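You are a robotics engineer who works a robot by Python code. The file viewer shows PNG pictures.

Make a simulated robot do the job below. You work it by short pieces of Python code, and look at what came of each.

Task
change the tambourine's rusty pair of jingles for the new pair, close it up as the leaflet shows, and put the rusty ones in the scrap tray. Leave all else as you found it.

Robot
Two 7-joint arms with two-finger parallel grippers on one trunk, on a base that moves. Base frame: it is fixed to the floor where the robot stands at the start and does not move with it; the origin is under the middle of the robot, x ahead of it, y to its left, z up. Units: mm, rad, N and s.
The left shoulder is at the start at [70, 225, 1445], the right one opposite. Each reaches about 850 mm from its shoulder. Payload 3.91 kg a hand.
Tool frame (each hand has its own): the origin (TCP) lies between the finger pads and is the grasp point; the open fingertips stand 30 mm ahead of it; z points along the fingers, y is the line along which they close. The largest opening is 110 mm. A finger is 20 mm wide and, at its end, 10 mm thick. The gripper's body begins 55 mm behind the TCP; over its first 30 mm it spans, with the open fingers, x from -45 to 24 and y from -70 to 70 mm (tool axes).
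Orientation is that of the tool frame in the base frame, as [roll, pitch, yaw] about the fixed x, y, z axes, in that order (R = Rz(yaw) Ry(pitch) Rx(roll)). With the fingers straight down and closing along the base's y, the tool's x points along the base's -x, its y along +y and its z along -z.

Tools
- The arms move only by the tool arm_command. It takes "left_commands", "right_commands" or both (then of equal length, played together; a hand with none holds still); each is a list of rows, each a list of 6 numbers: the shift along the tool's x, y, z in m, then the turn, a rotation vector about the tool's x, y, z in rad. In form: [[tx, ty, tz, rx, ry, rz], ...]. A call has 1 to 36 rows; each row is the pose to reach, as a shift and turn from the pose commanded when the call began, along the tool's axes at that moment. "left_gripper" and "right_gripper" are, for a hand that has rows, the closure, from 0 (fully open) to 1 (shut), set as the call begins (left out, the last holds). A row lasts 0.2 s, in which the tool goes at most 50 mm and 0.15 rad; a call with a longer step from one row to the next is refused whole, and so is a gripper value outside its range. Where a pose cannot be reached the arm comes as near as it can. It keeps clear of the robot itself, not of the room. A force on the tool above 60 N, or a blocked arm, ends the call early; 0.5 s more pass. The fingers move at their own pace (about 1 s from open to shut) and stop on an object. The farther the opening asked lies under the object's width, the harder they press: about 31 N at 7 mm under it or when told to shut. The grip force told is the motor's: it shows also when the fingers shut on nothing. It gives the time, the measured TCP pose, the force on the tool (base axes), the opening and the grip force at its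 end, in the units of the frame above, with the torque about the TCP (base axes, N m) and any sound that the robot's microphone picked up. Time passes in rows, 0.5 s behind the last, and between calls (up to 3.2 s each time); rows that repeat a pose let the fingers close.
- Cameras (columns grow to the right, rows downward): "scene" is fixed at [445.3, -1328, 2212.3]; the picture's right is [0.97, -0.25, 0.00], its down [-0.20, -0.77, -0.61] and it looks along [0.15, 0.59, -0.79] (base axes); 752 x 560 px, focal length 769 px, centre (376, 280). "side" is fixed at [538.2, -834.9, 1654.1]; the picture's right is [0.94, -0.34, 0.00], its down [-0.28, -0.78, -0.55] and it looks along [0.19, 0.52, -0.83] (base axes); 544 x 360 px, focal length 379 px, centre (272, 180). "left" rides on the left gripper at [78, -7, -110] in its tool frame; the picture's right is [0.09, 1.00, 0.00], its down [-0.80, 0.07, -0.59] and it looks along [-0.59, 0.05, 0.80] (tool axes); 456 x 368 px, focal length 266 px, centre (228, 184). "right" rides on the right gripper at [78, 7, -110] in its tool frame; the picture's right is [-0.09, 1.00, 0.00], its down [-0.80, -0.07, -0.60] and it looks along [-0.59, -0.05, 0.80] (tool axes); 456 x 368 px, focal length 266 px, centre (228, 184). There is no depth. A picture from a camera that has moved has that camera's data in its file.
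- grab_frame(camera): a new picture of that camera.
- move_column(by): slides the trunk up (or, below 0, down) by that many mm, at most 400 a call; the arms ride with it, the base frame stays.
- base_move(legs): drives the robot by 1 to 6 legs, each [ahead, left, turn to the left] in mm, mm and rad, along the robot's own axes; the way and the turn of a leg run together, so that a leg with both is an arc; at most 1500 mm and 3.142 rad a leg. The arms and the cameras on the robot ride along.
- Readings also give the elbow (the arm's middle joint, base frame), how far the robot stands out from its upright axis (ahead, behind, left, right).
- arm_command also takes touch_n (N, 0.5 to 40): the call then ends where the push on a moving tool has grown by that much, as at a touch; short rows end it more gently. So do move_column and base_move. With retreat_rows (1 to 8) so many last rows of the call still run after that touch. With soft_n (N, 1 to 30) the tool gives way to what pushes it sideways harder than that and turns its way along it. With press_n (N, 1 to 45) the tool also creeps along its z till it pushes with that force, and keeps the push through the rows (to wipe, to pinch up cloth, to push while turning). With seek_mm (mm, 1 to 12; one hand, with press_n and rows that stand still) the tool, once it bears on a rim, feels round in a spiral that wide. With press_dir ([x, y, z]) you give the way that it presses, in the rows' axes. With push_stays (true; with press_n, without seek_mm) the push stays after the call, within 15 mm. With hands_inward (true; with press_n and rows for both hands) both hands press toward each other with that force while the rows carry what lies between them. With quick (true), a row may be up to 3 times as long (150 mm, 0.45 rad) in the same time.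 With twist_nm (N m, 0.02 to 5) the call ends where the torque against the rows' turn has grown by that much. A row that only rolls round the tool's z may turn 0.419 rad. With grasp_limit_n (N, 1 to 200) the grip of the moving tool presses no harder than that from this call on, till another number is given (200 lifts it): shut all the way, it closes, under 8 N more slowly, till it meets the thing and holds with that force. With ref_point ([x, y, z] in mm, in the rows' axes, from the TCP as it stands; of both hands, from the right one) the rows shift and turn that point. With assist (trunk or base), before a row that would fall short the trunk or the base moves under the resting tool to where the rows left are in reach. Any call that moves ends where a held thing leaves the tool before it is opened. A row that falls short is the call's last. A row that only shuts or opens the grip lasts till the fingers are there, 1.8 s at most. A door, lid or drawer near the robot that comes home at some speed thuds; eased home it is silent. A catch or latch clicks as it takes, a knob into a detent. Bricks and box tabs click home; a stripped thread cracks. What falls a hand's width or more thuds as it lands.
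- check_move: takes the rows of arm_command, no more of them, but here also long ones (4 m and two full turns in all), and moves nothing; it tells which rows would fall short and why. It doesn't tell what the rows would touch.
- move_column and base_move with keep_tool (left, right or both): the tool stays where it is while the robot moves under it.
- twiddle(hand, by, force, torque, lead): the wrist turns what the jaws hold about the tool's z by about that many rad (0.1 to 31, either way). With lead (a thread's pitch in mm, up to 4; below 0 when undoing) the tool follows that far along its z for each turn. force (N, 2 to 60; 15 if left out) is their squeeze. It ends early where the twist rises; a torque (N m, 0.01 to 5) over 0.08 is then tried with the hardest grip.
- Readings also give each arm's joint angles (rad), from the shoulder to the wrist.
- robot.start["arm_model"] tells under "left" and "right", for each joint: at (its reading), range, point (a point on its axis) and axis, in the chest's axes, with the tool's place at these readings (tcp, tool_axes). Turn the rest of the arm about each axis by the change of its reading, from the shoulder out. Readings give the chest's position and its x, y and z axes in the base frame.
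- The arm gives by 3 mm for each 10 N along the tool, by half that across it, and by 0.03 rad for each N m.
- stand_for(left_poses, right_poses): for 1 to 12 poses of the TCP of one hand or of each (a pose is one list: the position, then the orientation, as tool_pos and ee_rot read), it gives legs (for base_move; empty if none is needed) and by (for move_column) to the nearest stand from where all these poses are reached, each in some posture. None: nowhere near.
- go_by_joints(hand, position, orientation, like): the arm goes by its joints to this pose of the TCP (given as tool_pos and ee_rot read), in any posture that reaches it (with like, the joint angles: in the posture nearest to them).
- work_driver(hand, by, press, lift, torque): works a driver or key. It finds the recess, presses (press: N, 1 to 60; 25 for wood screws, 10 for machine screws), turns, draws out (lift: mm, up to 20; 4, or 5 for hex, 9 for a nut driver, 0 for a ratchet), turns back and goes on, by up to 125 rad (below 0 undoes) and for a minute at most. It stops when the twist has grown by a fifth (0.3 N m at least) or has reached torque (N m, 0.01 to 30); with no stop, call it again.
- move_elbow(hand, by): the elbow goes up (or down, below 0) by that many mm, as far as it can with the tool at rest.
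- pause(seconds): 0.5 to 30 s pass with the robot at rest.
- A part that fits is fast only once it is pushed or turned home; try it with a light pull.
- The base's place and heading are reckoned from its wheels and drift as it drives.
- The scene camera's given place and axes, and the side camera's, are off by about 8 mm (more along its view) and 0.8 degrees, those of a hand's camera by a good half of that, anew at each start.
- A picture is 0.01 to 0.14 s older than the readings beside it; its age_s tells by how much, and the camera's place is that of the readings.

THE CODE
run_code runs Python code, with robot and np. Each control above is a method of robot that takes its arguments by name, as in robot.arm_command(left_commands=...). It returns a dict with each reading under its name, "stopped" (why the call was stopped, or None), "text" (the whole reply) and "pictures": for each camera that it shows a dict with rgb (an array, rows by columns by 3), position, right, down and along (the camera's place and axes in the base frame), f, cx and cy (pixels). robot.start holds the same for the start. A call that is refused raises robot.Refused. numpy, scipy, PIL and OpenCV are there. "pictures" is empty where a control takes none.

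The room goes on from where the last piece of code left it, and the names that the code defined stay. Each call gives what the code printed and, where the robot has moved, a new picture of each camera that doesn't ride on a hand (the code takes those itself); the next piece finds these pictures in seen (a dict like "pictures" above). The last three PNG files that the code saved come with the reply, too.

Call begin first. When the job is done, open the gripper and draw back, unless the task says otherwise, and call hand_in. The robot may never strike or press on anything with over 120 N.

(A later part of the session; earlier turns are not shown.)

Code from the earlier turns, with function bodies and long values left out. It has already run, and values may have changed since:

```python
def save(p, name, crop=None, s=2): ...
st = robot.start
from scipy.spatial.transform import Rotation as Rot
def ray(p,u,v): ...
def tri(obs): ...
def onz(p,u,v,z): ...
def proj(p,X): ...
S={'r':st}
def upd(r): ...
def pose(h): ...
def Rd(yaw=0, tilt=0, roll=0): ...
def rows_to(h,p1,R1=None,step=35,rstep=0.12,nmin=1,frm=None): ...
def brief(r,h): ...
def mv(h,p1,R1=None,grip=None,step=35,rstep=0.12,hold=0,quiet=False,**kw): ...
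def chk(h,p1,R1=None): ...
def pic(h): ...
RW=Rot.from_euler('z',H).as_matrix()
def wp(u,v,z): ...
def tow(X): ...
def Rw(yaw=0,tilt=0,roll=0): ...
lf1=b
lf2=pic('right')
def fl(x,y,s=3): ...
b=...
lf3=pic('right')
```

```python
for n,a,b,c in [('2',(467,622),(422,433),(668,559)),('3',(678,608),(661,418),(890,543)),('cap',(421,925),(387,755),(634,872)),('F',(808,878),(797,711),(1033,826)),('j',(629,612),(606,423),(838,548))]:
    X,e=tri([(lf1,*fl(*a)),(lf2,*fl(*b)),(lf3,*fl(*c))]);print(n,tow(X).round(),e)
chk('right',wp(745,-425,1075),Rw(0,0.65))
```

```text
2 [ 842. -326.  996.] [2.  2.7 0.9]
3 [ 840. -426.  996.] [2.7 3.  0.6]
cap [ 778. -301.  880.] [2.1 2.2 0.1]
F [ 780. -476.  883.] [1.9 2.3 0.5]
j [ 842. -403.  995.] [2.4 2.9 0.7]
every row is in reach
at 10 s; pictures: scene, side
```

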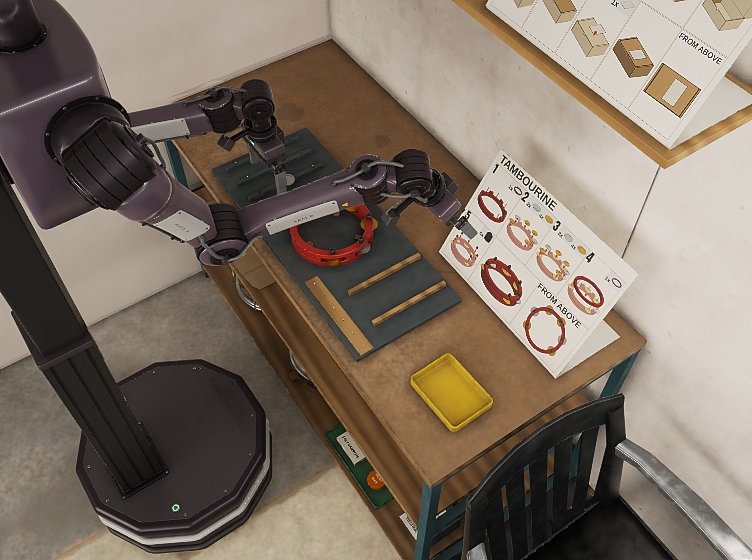

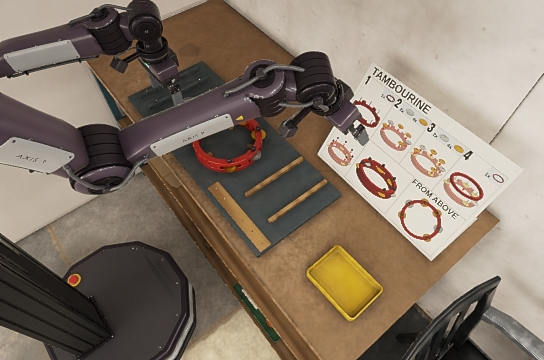

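```python
r=chk('right',wp(785,-430,1055),Rw(0,0.68))
if 'every row' in r['text']:
    r=mv('right',wp(785,-430,1055),Rw(0,0.68),step=25,hold=2)
else:
    r=mv('right',wp(745,-425,1065),Rw(0,0.65),step=25,hold=2)
ims=[pic('right')['rgb'].astype(float) for i in range(4)]
im=np.mean(ims,0)[::-1,::-1]
save(im.astype(np.uint8),'b.png',(90,150,380,368),s=5)
```

```text
right hand would fall short: row 6 (row 6: the arm is stretched; short by 17.0 mm and 0.017 rad; the last pose is in reach with the trunk moved by -50.0 mm; with assist the robot looks for a place from which the rows are in reach)
right t 12.4 pos [990.7, -438.8, 1064.8] rot [3.14, 0.653, -2.796] F [-1.3, -0.2, 0.2] M [0.03, -0.04, 0.02] w 109.9 g 0.1 stop None
   > right joints allow a turn about the tool's z of: [5.76, -5.236]
at 12 s; pictures: scene, side, b.png
```

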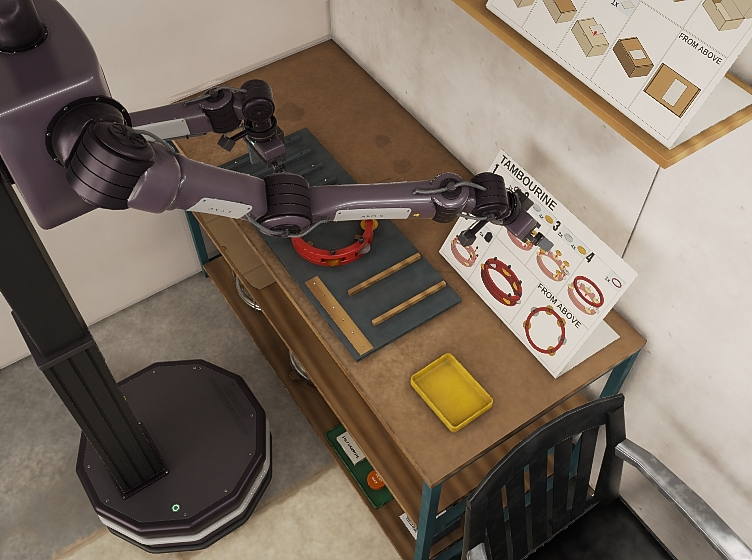

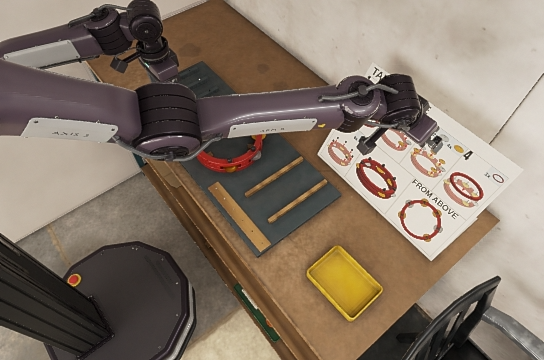

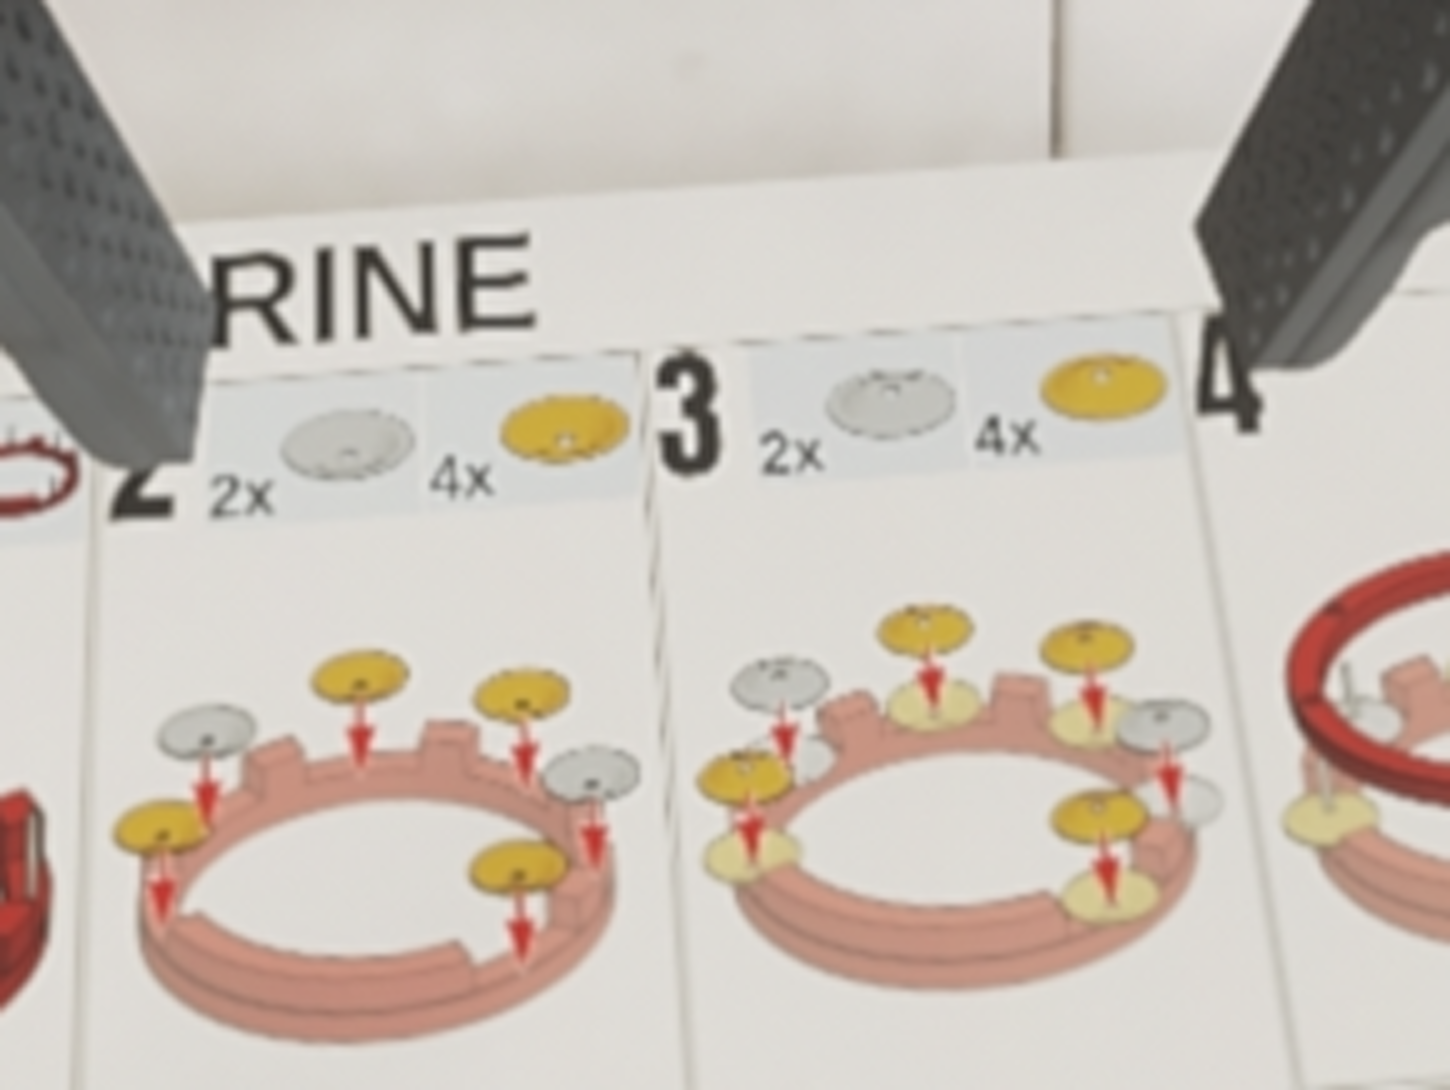

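```python
r=mv('right',wp(560,-300,1020),Rw(0,0),hold=0)
r=mv('left',wp(520,260,960),Rw(0,0),hold=2)
r=mv('right',wp(520,-20,980),Rw(0,0),hold=2)
a=pic('left');b=pic('right')
save(a['rgb'][:260][::-1,::-1],'a.png',s=3);save(b['rgb'][:260][::-1,::-1],'b.png',s=3)
```

```text
right t 15.3 pos [766.8, -388.3, 1021.9] rot [-3.136, 0.0, -2.794] F [-0.1, 0.6, 0.0] M [-0.01, -0.01, -0.01] w 109.9 g 0.1 stop None
   > right joints allow a turn about the tool's z of: [0.0, -4.014]
left t 18.0 pos [540.5, 126.8, 960.3] rot [3.138, -0.001, -2.797] F [-0.8, -0.6, 0.0] M [-0.04, -0.04, 0.02] w 110.1 g 0.1 stop None
   > left joints allow a turn about the tool's z of: [4.363, -4.538]
right t 20.8 pos [668.3, -191.2, 987.7] rot [3.14, 0.004, -2.795] F [0.4, 0.8, 0.7] M [-0.03, -0.01, 0.0] w 109.9 g 0.0 stop None
   > right hand out of reach, approached as far as the arm can: row 8 (row 8: the arm would meet the robot's body; short by 30.0 mm and 0.0 rad)
   > right joints allow a turn about the tool's z of: [0.0, -4.538]
at 21 s; pictures: scene, side, a.png, b.png
```

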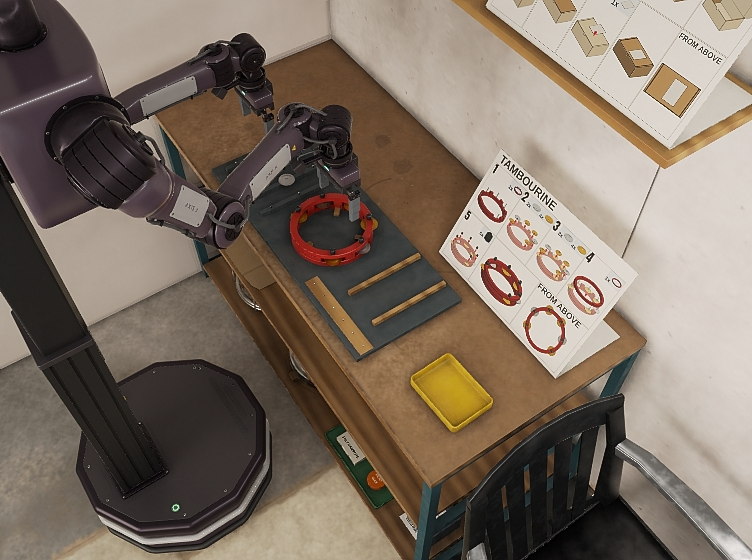

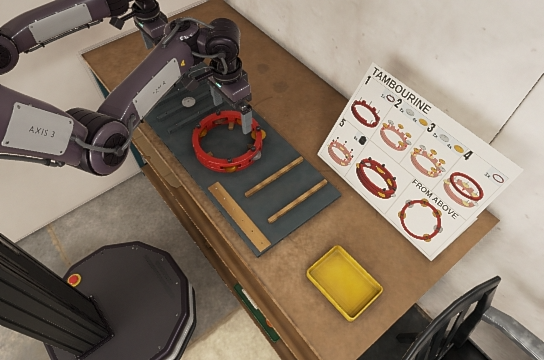

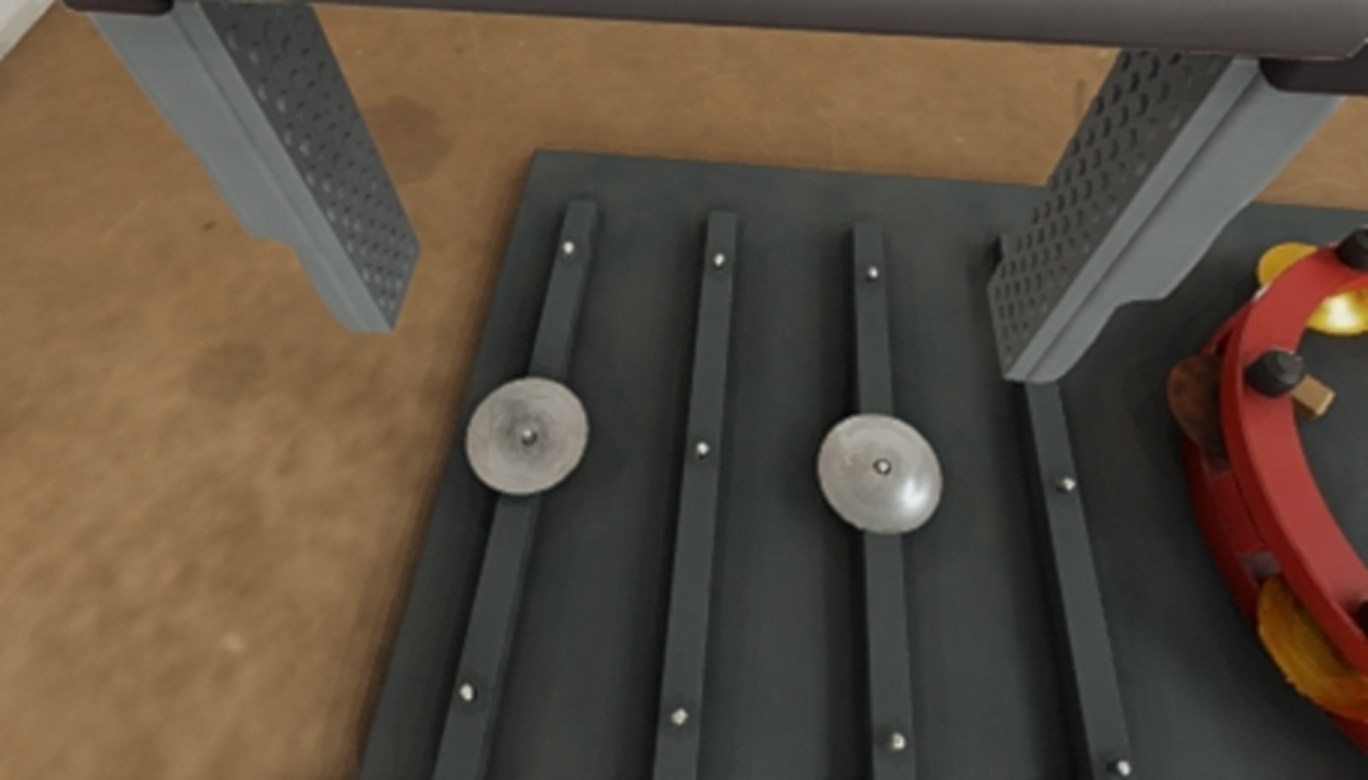

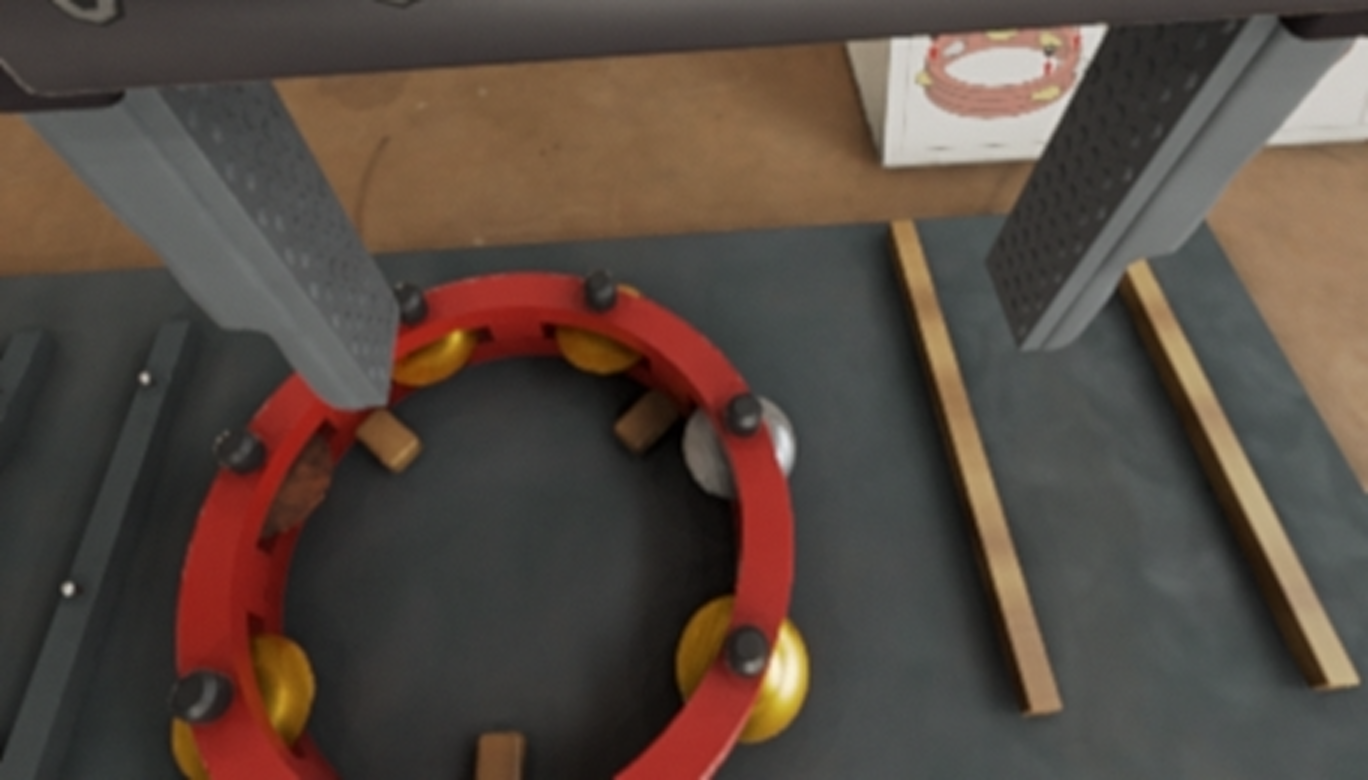

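```python
from scipy.optimize import least_squares
AM=st['arm_model']
def fk(h,q):
    m=AM[h];Rm=np.eye(3);t=np.zeros(3);pts=[]
    for i in range(7):
        ax=np.array(m['axis'][i]);ax/=np.linalg.norm(ax);p=np.array(m['point'][i])
        pts.append(Rm@p+t)
        Ri=Rot.from_rotvec(ax*(q[i]-m['at'][i])).as_matrix()
        t=Rm@(p-Ri@p)+t;Rm=Rm@Ri
    return Rm@np.array(m['tcp'])+t, Rm@np.array(m['tool_axes']).T, pts
def chest():
    r=S['r'];return np.array(r['chest position']),np.array(r['chest axes']).T
r=S['r'];print(r['text'])
for h in('left','right'):
    p,Rm,pts=fk(h,r[h+'_joint angles']);c,C=chest()
    print(h,(c+C@p).round(1),r[h+'_tool_pos'],Rot.from_matrix(C@Rm).as_euler('xyz').round(3),np.round(pts[3]))
def ik_family(h,p,Rm,q0=None):
    # p,Rm in chest frame; scan the elbow's swing
    m=AM[h];lo,hi=np.array(m['range']).T;out=[]
    q=np.array(m['at'] if q0 is None else q0)
    for q1 in (-0.2,0,0.2,0.4,0.6,0.8,1.0):
        def f(x):
            qq=np.r_[x[0],q1,x[1:]];a,b,_=fk(h,qq)
            return np.r_[(a-p),200*Rot.from_matrix(b.T@Rm).as_rotvec()]
        x0=np.clip(np.r_[q[0],q[2:]],np.delete(lo,1)+1e-3,np.delete(hi,1)-1e-3)
        s=least_squares(f,x0,bounds=(np.delete(lo,1),np.delete(hi,1)),max_nfev=40)
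        qq=np.r_[s.x[0],q1,s.x[1:]]
        if s.cost<2: out.append((qq.round(2),fk(h,qq)[2][3].round()));q=qq
    return out
for nm,h,p in [('leftcap','right',(520,25,885)),('farcap','right',(580,-40,885)),('strip','right',(355,-190,850)),('tray','right',(425,-600,850)),('j1','left',(485,240,850)),('pin','left',(515,15,870))]:
    print(nm)
    for q,e in ik_family(h,np.array(p)-[6,0,1345],Rd(0)):print('  ',q,e)
```

```text
time: 20.8
left_tool_pos: [540.1, 127.9, 958.3]
left_ee_rot: [3.14, -0.001, -2.797]
left_ft_force: [-0.6, 0.1, 0.1]
left_moment: [-0.03, -0.03, 0.02]
left_width: 110.1
left_gripper_force: 0.1
left_joint angles: [0.222, 0.017, 0.099, 1.389, -0.124, -1.609, 0.023]
left_elbow: [209.7, -20.0, 1157.9]
right_tool_pos: [668.3, -191.2, 987.7]
right_ee_rot: [3.14, 0.004, -2.795]
right_ft_force: [0.4, 0.8, 0.7]
right_moment: [-0.03, -0.01, 0.0]
right_width: 109.9
right_gripper_force: 0.0
right_joint angles: [0.443, -0.162, -0.456, 1.134, 1.147, -1.632, -0.668]
right_elbow: [399.2, -377.9, 1190.7]
right hand out of reach, approached as far as the arm can: row 8 (row 8: the arm would meet the robot's body; short by 30.0 mm and 0.0 rad)
right joints allow a turn about the tool's z of: [0.0, -4.538]
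trunk travel left (down, up): [-940.0, 0.0]
robot x, y, heading: [142.4, -293.1, 0.349]
stands out: [582.0, 265.0, 331.0, 287.0]
chest position: [147.0, -289.4, 1444.5]
chest axes: [[0.9406, 0.3395, -0.0039], [-0.3395, 0.9406, -0.0009], [0.0034, 0.0022, 1.0]]
left [538.9 127.6 960.3] [540.1, 127.9, 958.3] [-3.140e+00  2.000e-03 -2.796e+00] [ 152.  233. -288.]
right [ 665.3 -190.5  989.3] [668.3, -191.2, 987.7] [-3.14   0.004 -2.795] [ 209. -167. -258.]
leftcap
   [ 0.5  -0.2  -0.36  1.02 -0.77 -1.56  1.18] [ 224. -158. -246.]
farcap
   [ 0.55 -0.2  -0.3   0.96  0.12 -1.54  0.24] [ 235. -159. -239.]
strip
   [-0.31  0.   -0.02  1.9  -0.35 -1.59  0.37] [  -6. -224. -291.]
   [-0.08  0.2  -0.52  1.75  1.47 -1.7  -0.93] [  59. -274. -296.]
tray
   [ 0.33  0.4   0.77  0.96 -0.38 -1.47 -0.47] [ 167. -354. -251.]
   [ 0.35  0.6   0.6   0.76 -0.99 -1.28  0.17] [ 165. -403. -220.]
   [ 0.43  0.8   0.14  0.61 -1.2  -0.89  0.56] [ 171. -441. -178.]
   [ 0.7   1.   -0.85  0.62 -1.19 -0.2   0.99] [ 189. -468. -124.]
j1
   [ 0.12  0.    0.09  1.48 -0.28 -1.6   0.18] [ 121.  228. -295.]
   [ 0.63  0.6  -0.81  1.25 -1.39 -0.72  1.86] [ 229.  383. -197.]
pin
   [ 0.36 -0.2  -0.48  1.16  0.52 -1.57  0.01] [ 187.  157. -266.]
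   [ 0.77  0.   -0.75  0.85 -1.38 -1.07  1.94] [ 285.  212. -205.]
at 21 s; pictures: none, as the robot has not moved
```

```python
r=mv('right',wp(470,-200,990),Rw(0,0))
r=mv('left',wp(430,220,1000),Rw(0,0))
r=upd(robot.base_move(legs=[[0,140,0],[50,0,0]]));print(r['text'])
```

```text
right t 24.2 pos [653.9, -320.1, 991.8] rot [-3.139, -0.004, -2.802] F [0.0, -0.7, 0.0] M [0.01, 0.02, -0.04] w 109.9 g 0.1 stop None
   > right joints allow a turn about the tool's z of: [3.84, 0.0]
left t 26.0 pos [492.2, 84.5, 987.1] rot [-3.137, -0.001, -2.795] F [0.3, -1.2, 0.0] M [-0.02, -0.03, 0.02] w 110.1 g 0.0 stop None
   > left hand out of reach, approached as far as the arm can: row 3 (row 3: the arm would meet the robot's body; short by 9.0 mm and 0.0 rad)
   > left joints allow a turn about the tool's z of: [0.0, -4.014]
time: 28.6
left_tool_pos: [495.6, 232.4, 985.7]
left_ee_rot: [-3.135, -0.003, -2.796]
left_ft_force: [1.1, -0.6, 1.2]
left_moment: [-0.02, 0.03, 0.01]
left_width: 110.1
left_gripper_force: 0.0
left_joint angles: [0.101, -0.124, 0.293, 1.632, -0.862, -1.758, 0.571]
left_elbow: [189.7, 77.6, 1152.6]
right_tool_pos: [653.6, -171.4, 991.2]
right_ee_rot: [-3.14, -0.004, -2.803]
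right_ft_force: [0.6, -0.2, 0.1]
right_moment: [0.02, 0.01, -0.01]
right_width: 109.9
right_gripper_force: 0.0
right_joint angles: [0.094, -0.079, 0.098, 1.632, -0.541, -1.744, 0.452]
right_elbow: [321.7, -295.0, 1147.7]
trunk travel left (down, up): [-940.0, 0.0]
robot x, y, heading: [135.2, -144.6, 0.347]
stands out: [524.0, 265.0, 329.0, 284.0]
chest position: [148.9, -140.0, 1444.8]
chest axes: [[0.9414, 0.3374, -0.0054], [-0.3374, 0.9414, -0.0004], [0.005, 0.0022, 1.0]]
at 29 s; pictures: scene, side
```

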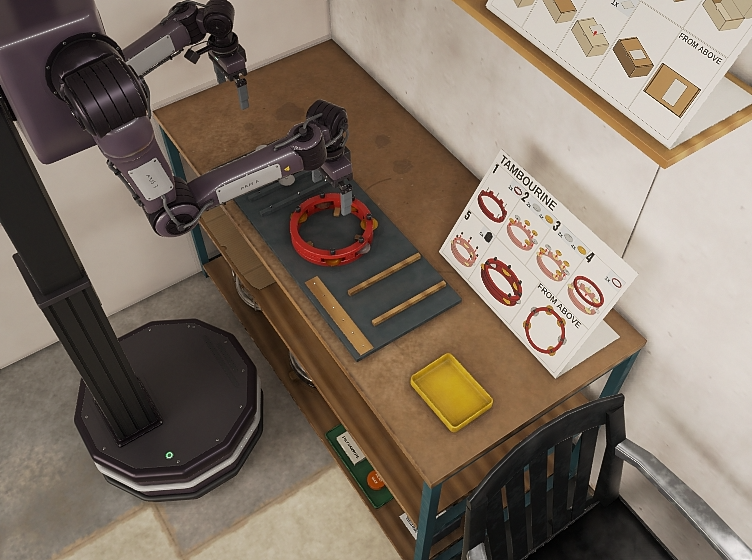

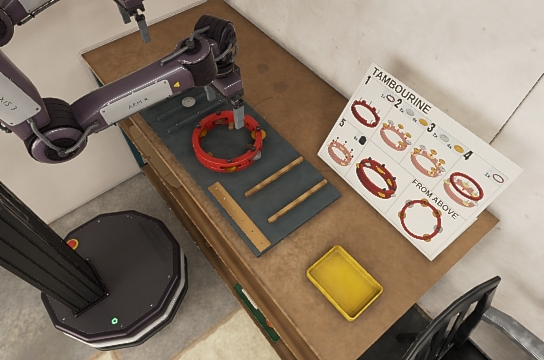

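```python
def wpose(h):
    p,Rm=pose(h);e=Rot.from_matrix(RW.T@Rm@np.diag([-1.,1,-1])).as_euler('xyz')
    return tow(p).round(1),e.round(3)
def go(h,u,v,z,yaw=0,tilt=0,roll=0,hold=2,**kw):
    r=mv(h,wp(u,v,z),Rw(yaw,tilt,roll),hold=hold,quiet=True,**kw)
    extra=[l for l in r['text'].split('\n') if 'out of reach' in l or 'sound' in l or 'heard' in l]
    print(h,*wpose(h),'F',r[h+'_ft_force'],'w',r[h+'_width'],'q',np.round(r[h+'_joint angles'],2),extra or '')
    return r
CAL=[]
for a in [(500,0,960,0),(470,-60,950,0),(490,-170,930,0),(500,-100,950,0.8),(520,-60,950,1.5),(520,20,950,0.6)]:
    go('right',*a);CAL.append(pic('right'))
def sheet(ps,name,s=1.5,cols=3,h=260):
    ims=[p['rgb'][:h] for p in ps]
    while len(ims)%cols:ims.append(np.zeros_like(ims[0]))
    save(np.vstack([np.hstack(ims[i:i+cols]) for i in range(0,len(ims),cols)]),name,s=s)
sheet(CAL,'a.png',s=2,cols=2)
```

```text
right [500.5  -2.2 959.1] [0.001 0.001 0.001] F [0.4, -1.0, -0.8] w 109.9 q [ 0.04 -0.04 -0.1   1.59 -0.49 -1.65  0.59] 
right [470.6 -56.9 951.1] [0.001 0.001 0.001] F [-0.2, 0.0, -1.0] w 109.9 q [-0.08 -0.04  0.06  1.7  -0.54 -1.63  0.48] 
right [ 490.5 -171.5  930.6] [-0.001 -0.004  0.001] F [0.0, 0.4, 0.6] w 109.9 q [ 0.02  0.02  0.33  1.53 -0.6  -1.56  0.26] 
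right [ 496.9 -101.2  951.3] [0.005 0.004 0.799] F [0.4, 0.5, -0.1] w 109.9 q [ 0.07 -0.03  0.24  1.55 -0.91 -1.63 -0.12] 
right [519.7 -58.2 949.1] [-0.002  0.003  1.5  ] F [0.2, 0.1, 0.8] w 109.9 q [ 0.2   0.    0.13  1.38 -1.21 -1.6  -0.41] 
right [521.1  17.9 951. ] [-0.001 -0.001  0.603] F [-0.1, 0.2, 0.5] w 109.9 q [ 0.15 -0.04 -0.12  1.45 -0.68 -1.61  0.2 ]
at 38 s; pictures: scene, side, a.png
```

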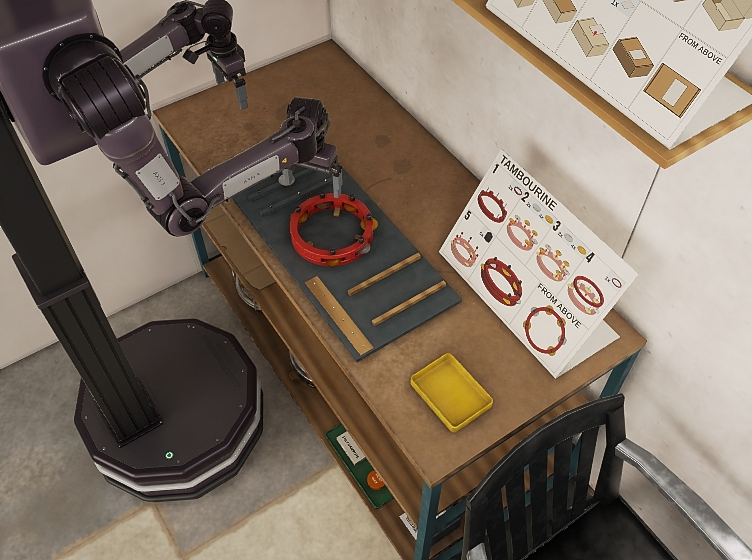

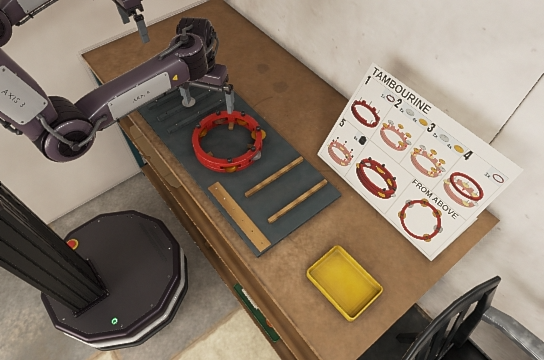

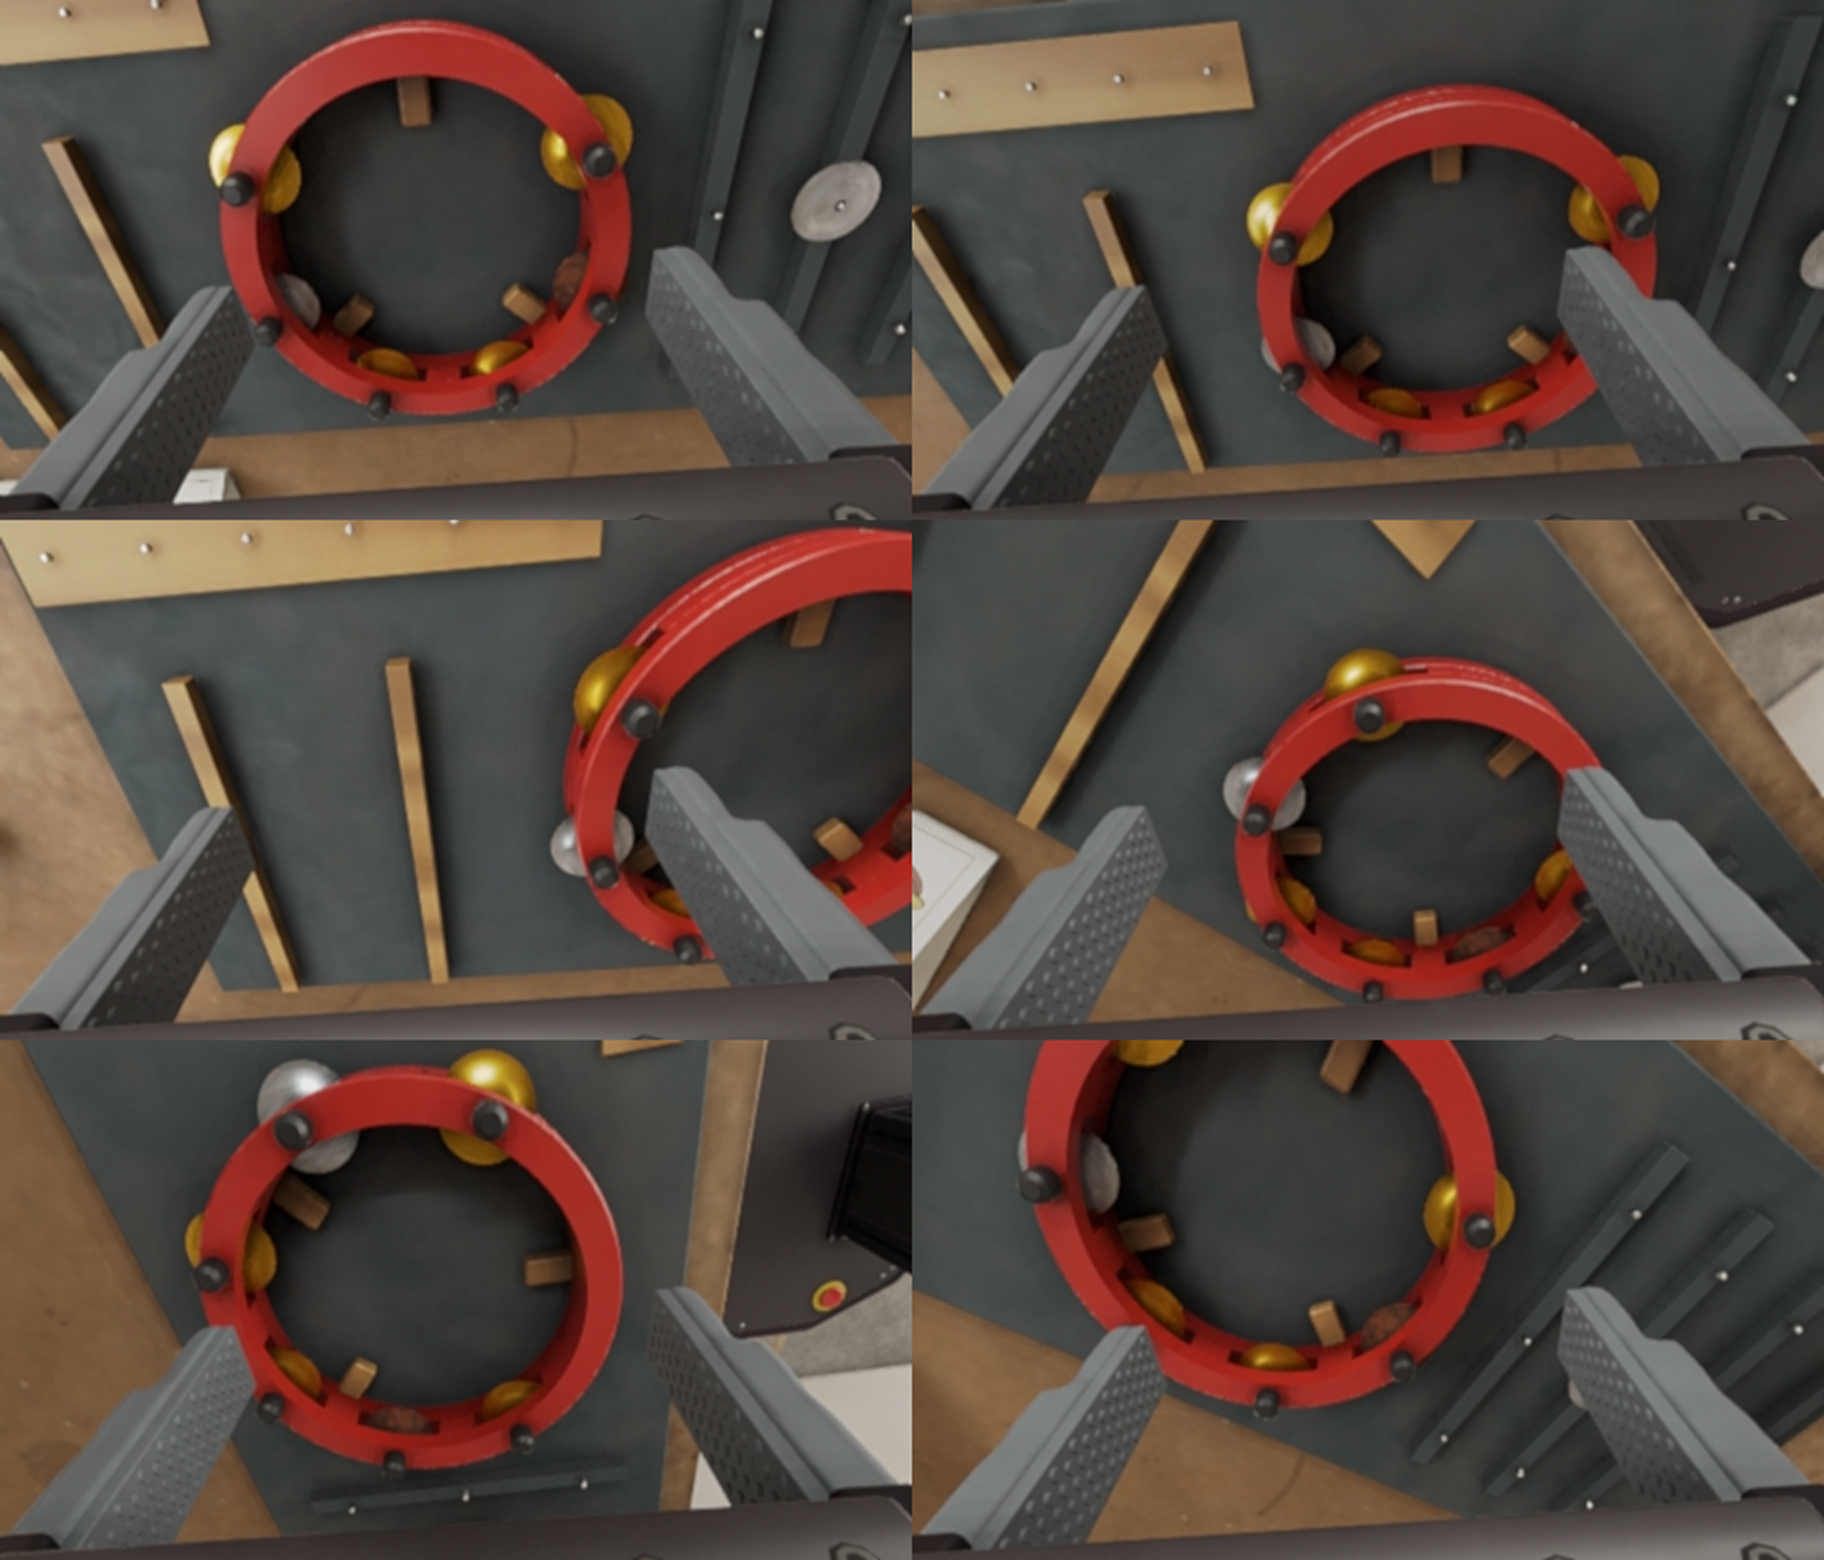

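```python
for a in [(500,20,950,-0.3),(500,-10,950,-1.1),(490,-130,940,-1.3),(430,-190,930,-0.6),(430,-170,900,0.0),(420,-120,930,0.7),(520,-60,960,0.0,-0.3),(470,0,940,0,0.25)]:
    go('right',*a);CAL.append(pic('right'))
sheet(CAL[6:],'a.png',s=2,cols=2)
```

```text
right [501.1  22.8 948.9] [ 0.002 -0.007 -0.303] F [0.1, 1.1, 0.7] w 109.9 q [ 0.04 -0.02 -0.22  1.57 -0.24 -1.6   0.77] 
right [498.3 -11.  950.6] [-1.000e-03  6.000e-03 -1.104e+00] F [0.9, -0.2, -0.2] w 109.9 q [ 0.01  0.   -0.22  1.61  0.13 -1.62  1.2 ] 
right [ 491.6 -131.5  941.9] [-2.0e-03 -1.0e-03 -1.3e+00] F [0.5, -0.2, -0.5] w 109.9 q [-0.03  0.    0.09  1.62  0.13 -1.6   1.07] 
right [ 429.2 -190.5  929.1] [-0.003  0.002 -0.597] F [-0.3, 0.0, -0.1] w 109.9 q [-0.16 -0.06  0.38  1.73 -0.26 -1.56  0.47] 
right [ 431.9 -167.9  897.8] [-0.001  0.    -0.001] F [0.2, -0.7, -0.8] w 109.9 q [-0.16  0.01  0.32  1.62 -0.57 -1.45  0.25] 
right [ 417.  -122.2  930.7] [-0.006  0.002  0.701] F [0.6, -0.4, -0.5] w 109.9 q [-0.19 -0.03  0.29  1.75 -0.89 -1.54 -0.1 ] 
right [481.4 -82.1 950.2] [0.03  0.193 0.256] F [0.2, -0.1, -0.2] w 109.9 q [ 0.13  0.13 -0.3   1.48  0.81 -1.84 -0.79] ["right hand out of reach, approached as far as the arm can: row 5 (row 5: the arm would meet the robot's body; short by 9.0 mm and 0.052 rad)"]
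right [475.3  -6.4 940.5] [-0.004 -0.215  0.022] F [0.0, 0.3, -0.2] w 109.9 q [-0.14 -0.16 -0.26  1.7   0.89 -1.26 -0.69] ["right hand out of reach, approached as far as the arm can: row 5 (row 5: the arm would meet the robot's body; short by 6.0 mm and 0.035 rad)"]
at 54 s; pictures: scene, side
```

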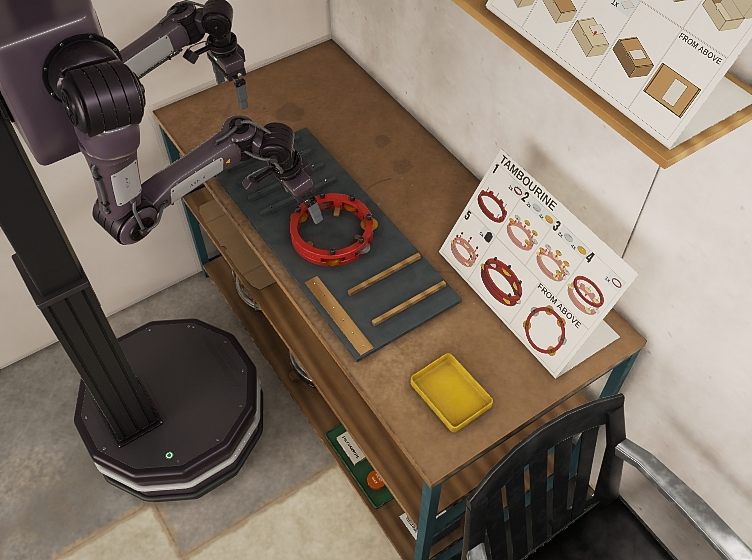

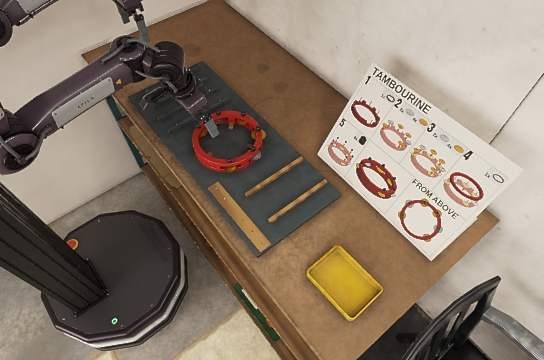

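```python
import os;print(os.getcwd(),os.listdir('.'))
sheet(CAL[6:10],'a.png',s=2,cols=2);sheet(CAL[10:],'b.png',s=2,cols=2)
```

```text
/workdir/runs/start0 ['now.json', '.link', '.new', 'a.png', '.mark', 'c.png', '.shown', 'printed.txt', 'pics', 'b.png']
at 54 s; pictures: a.png, b.png
```

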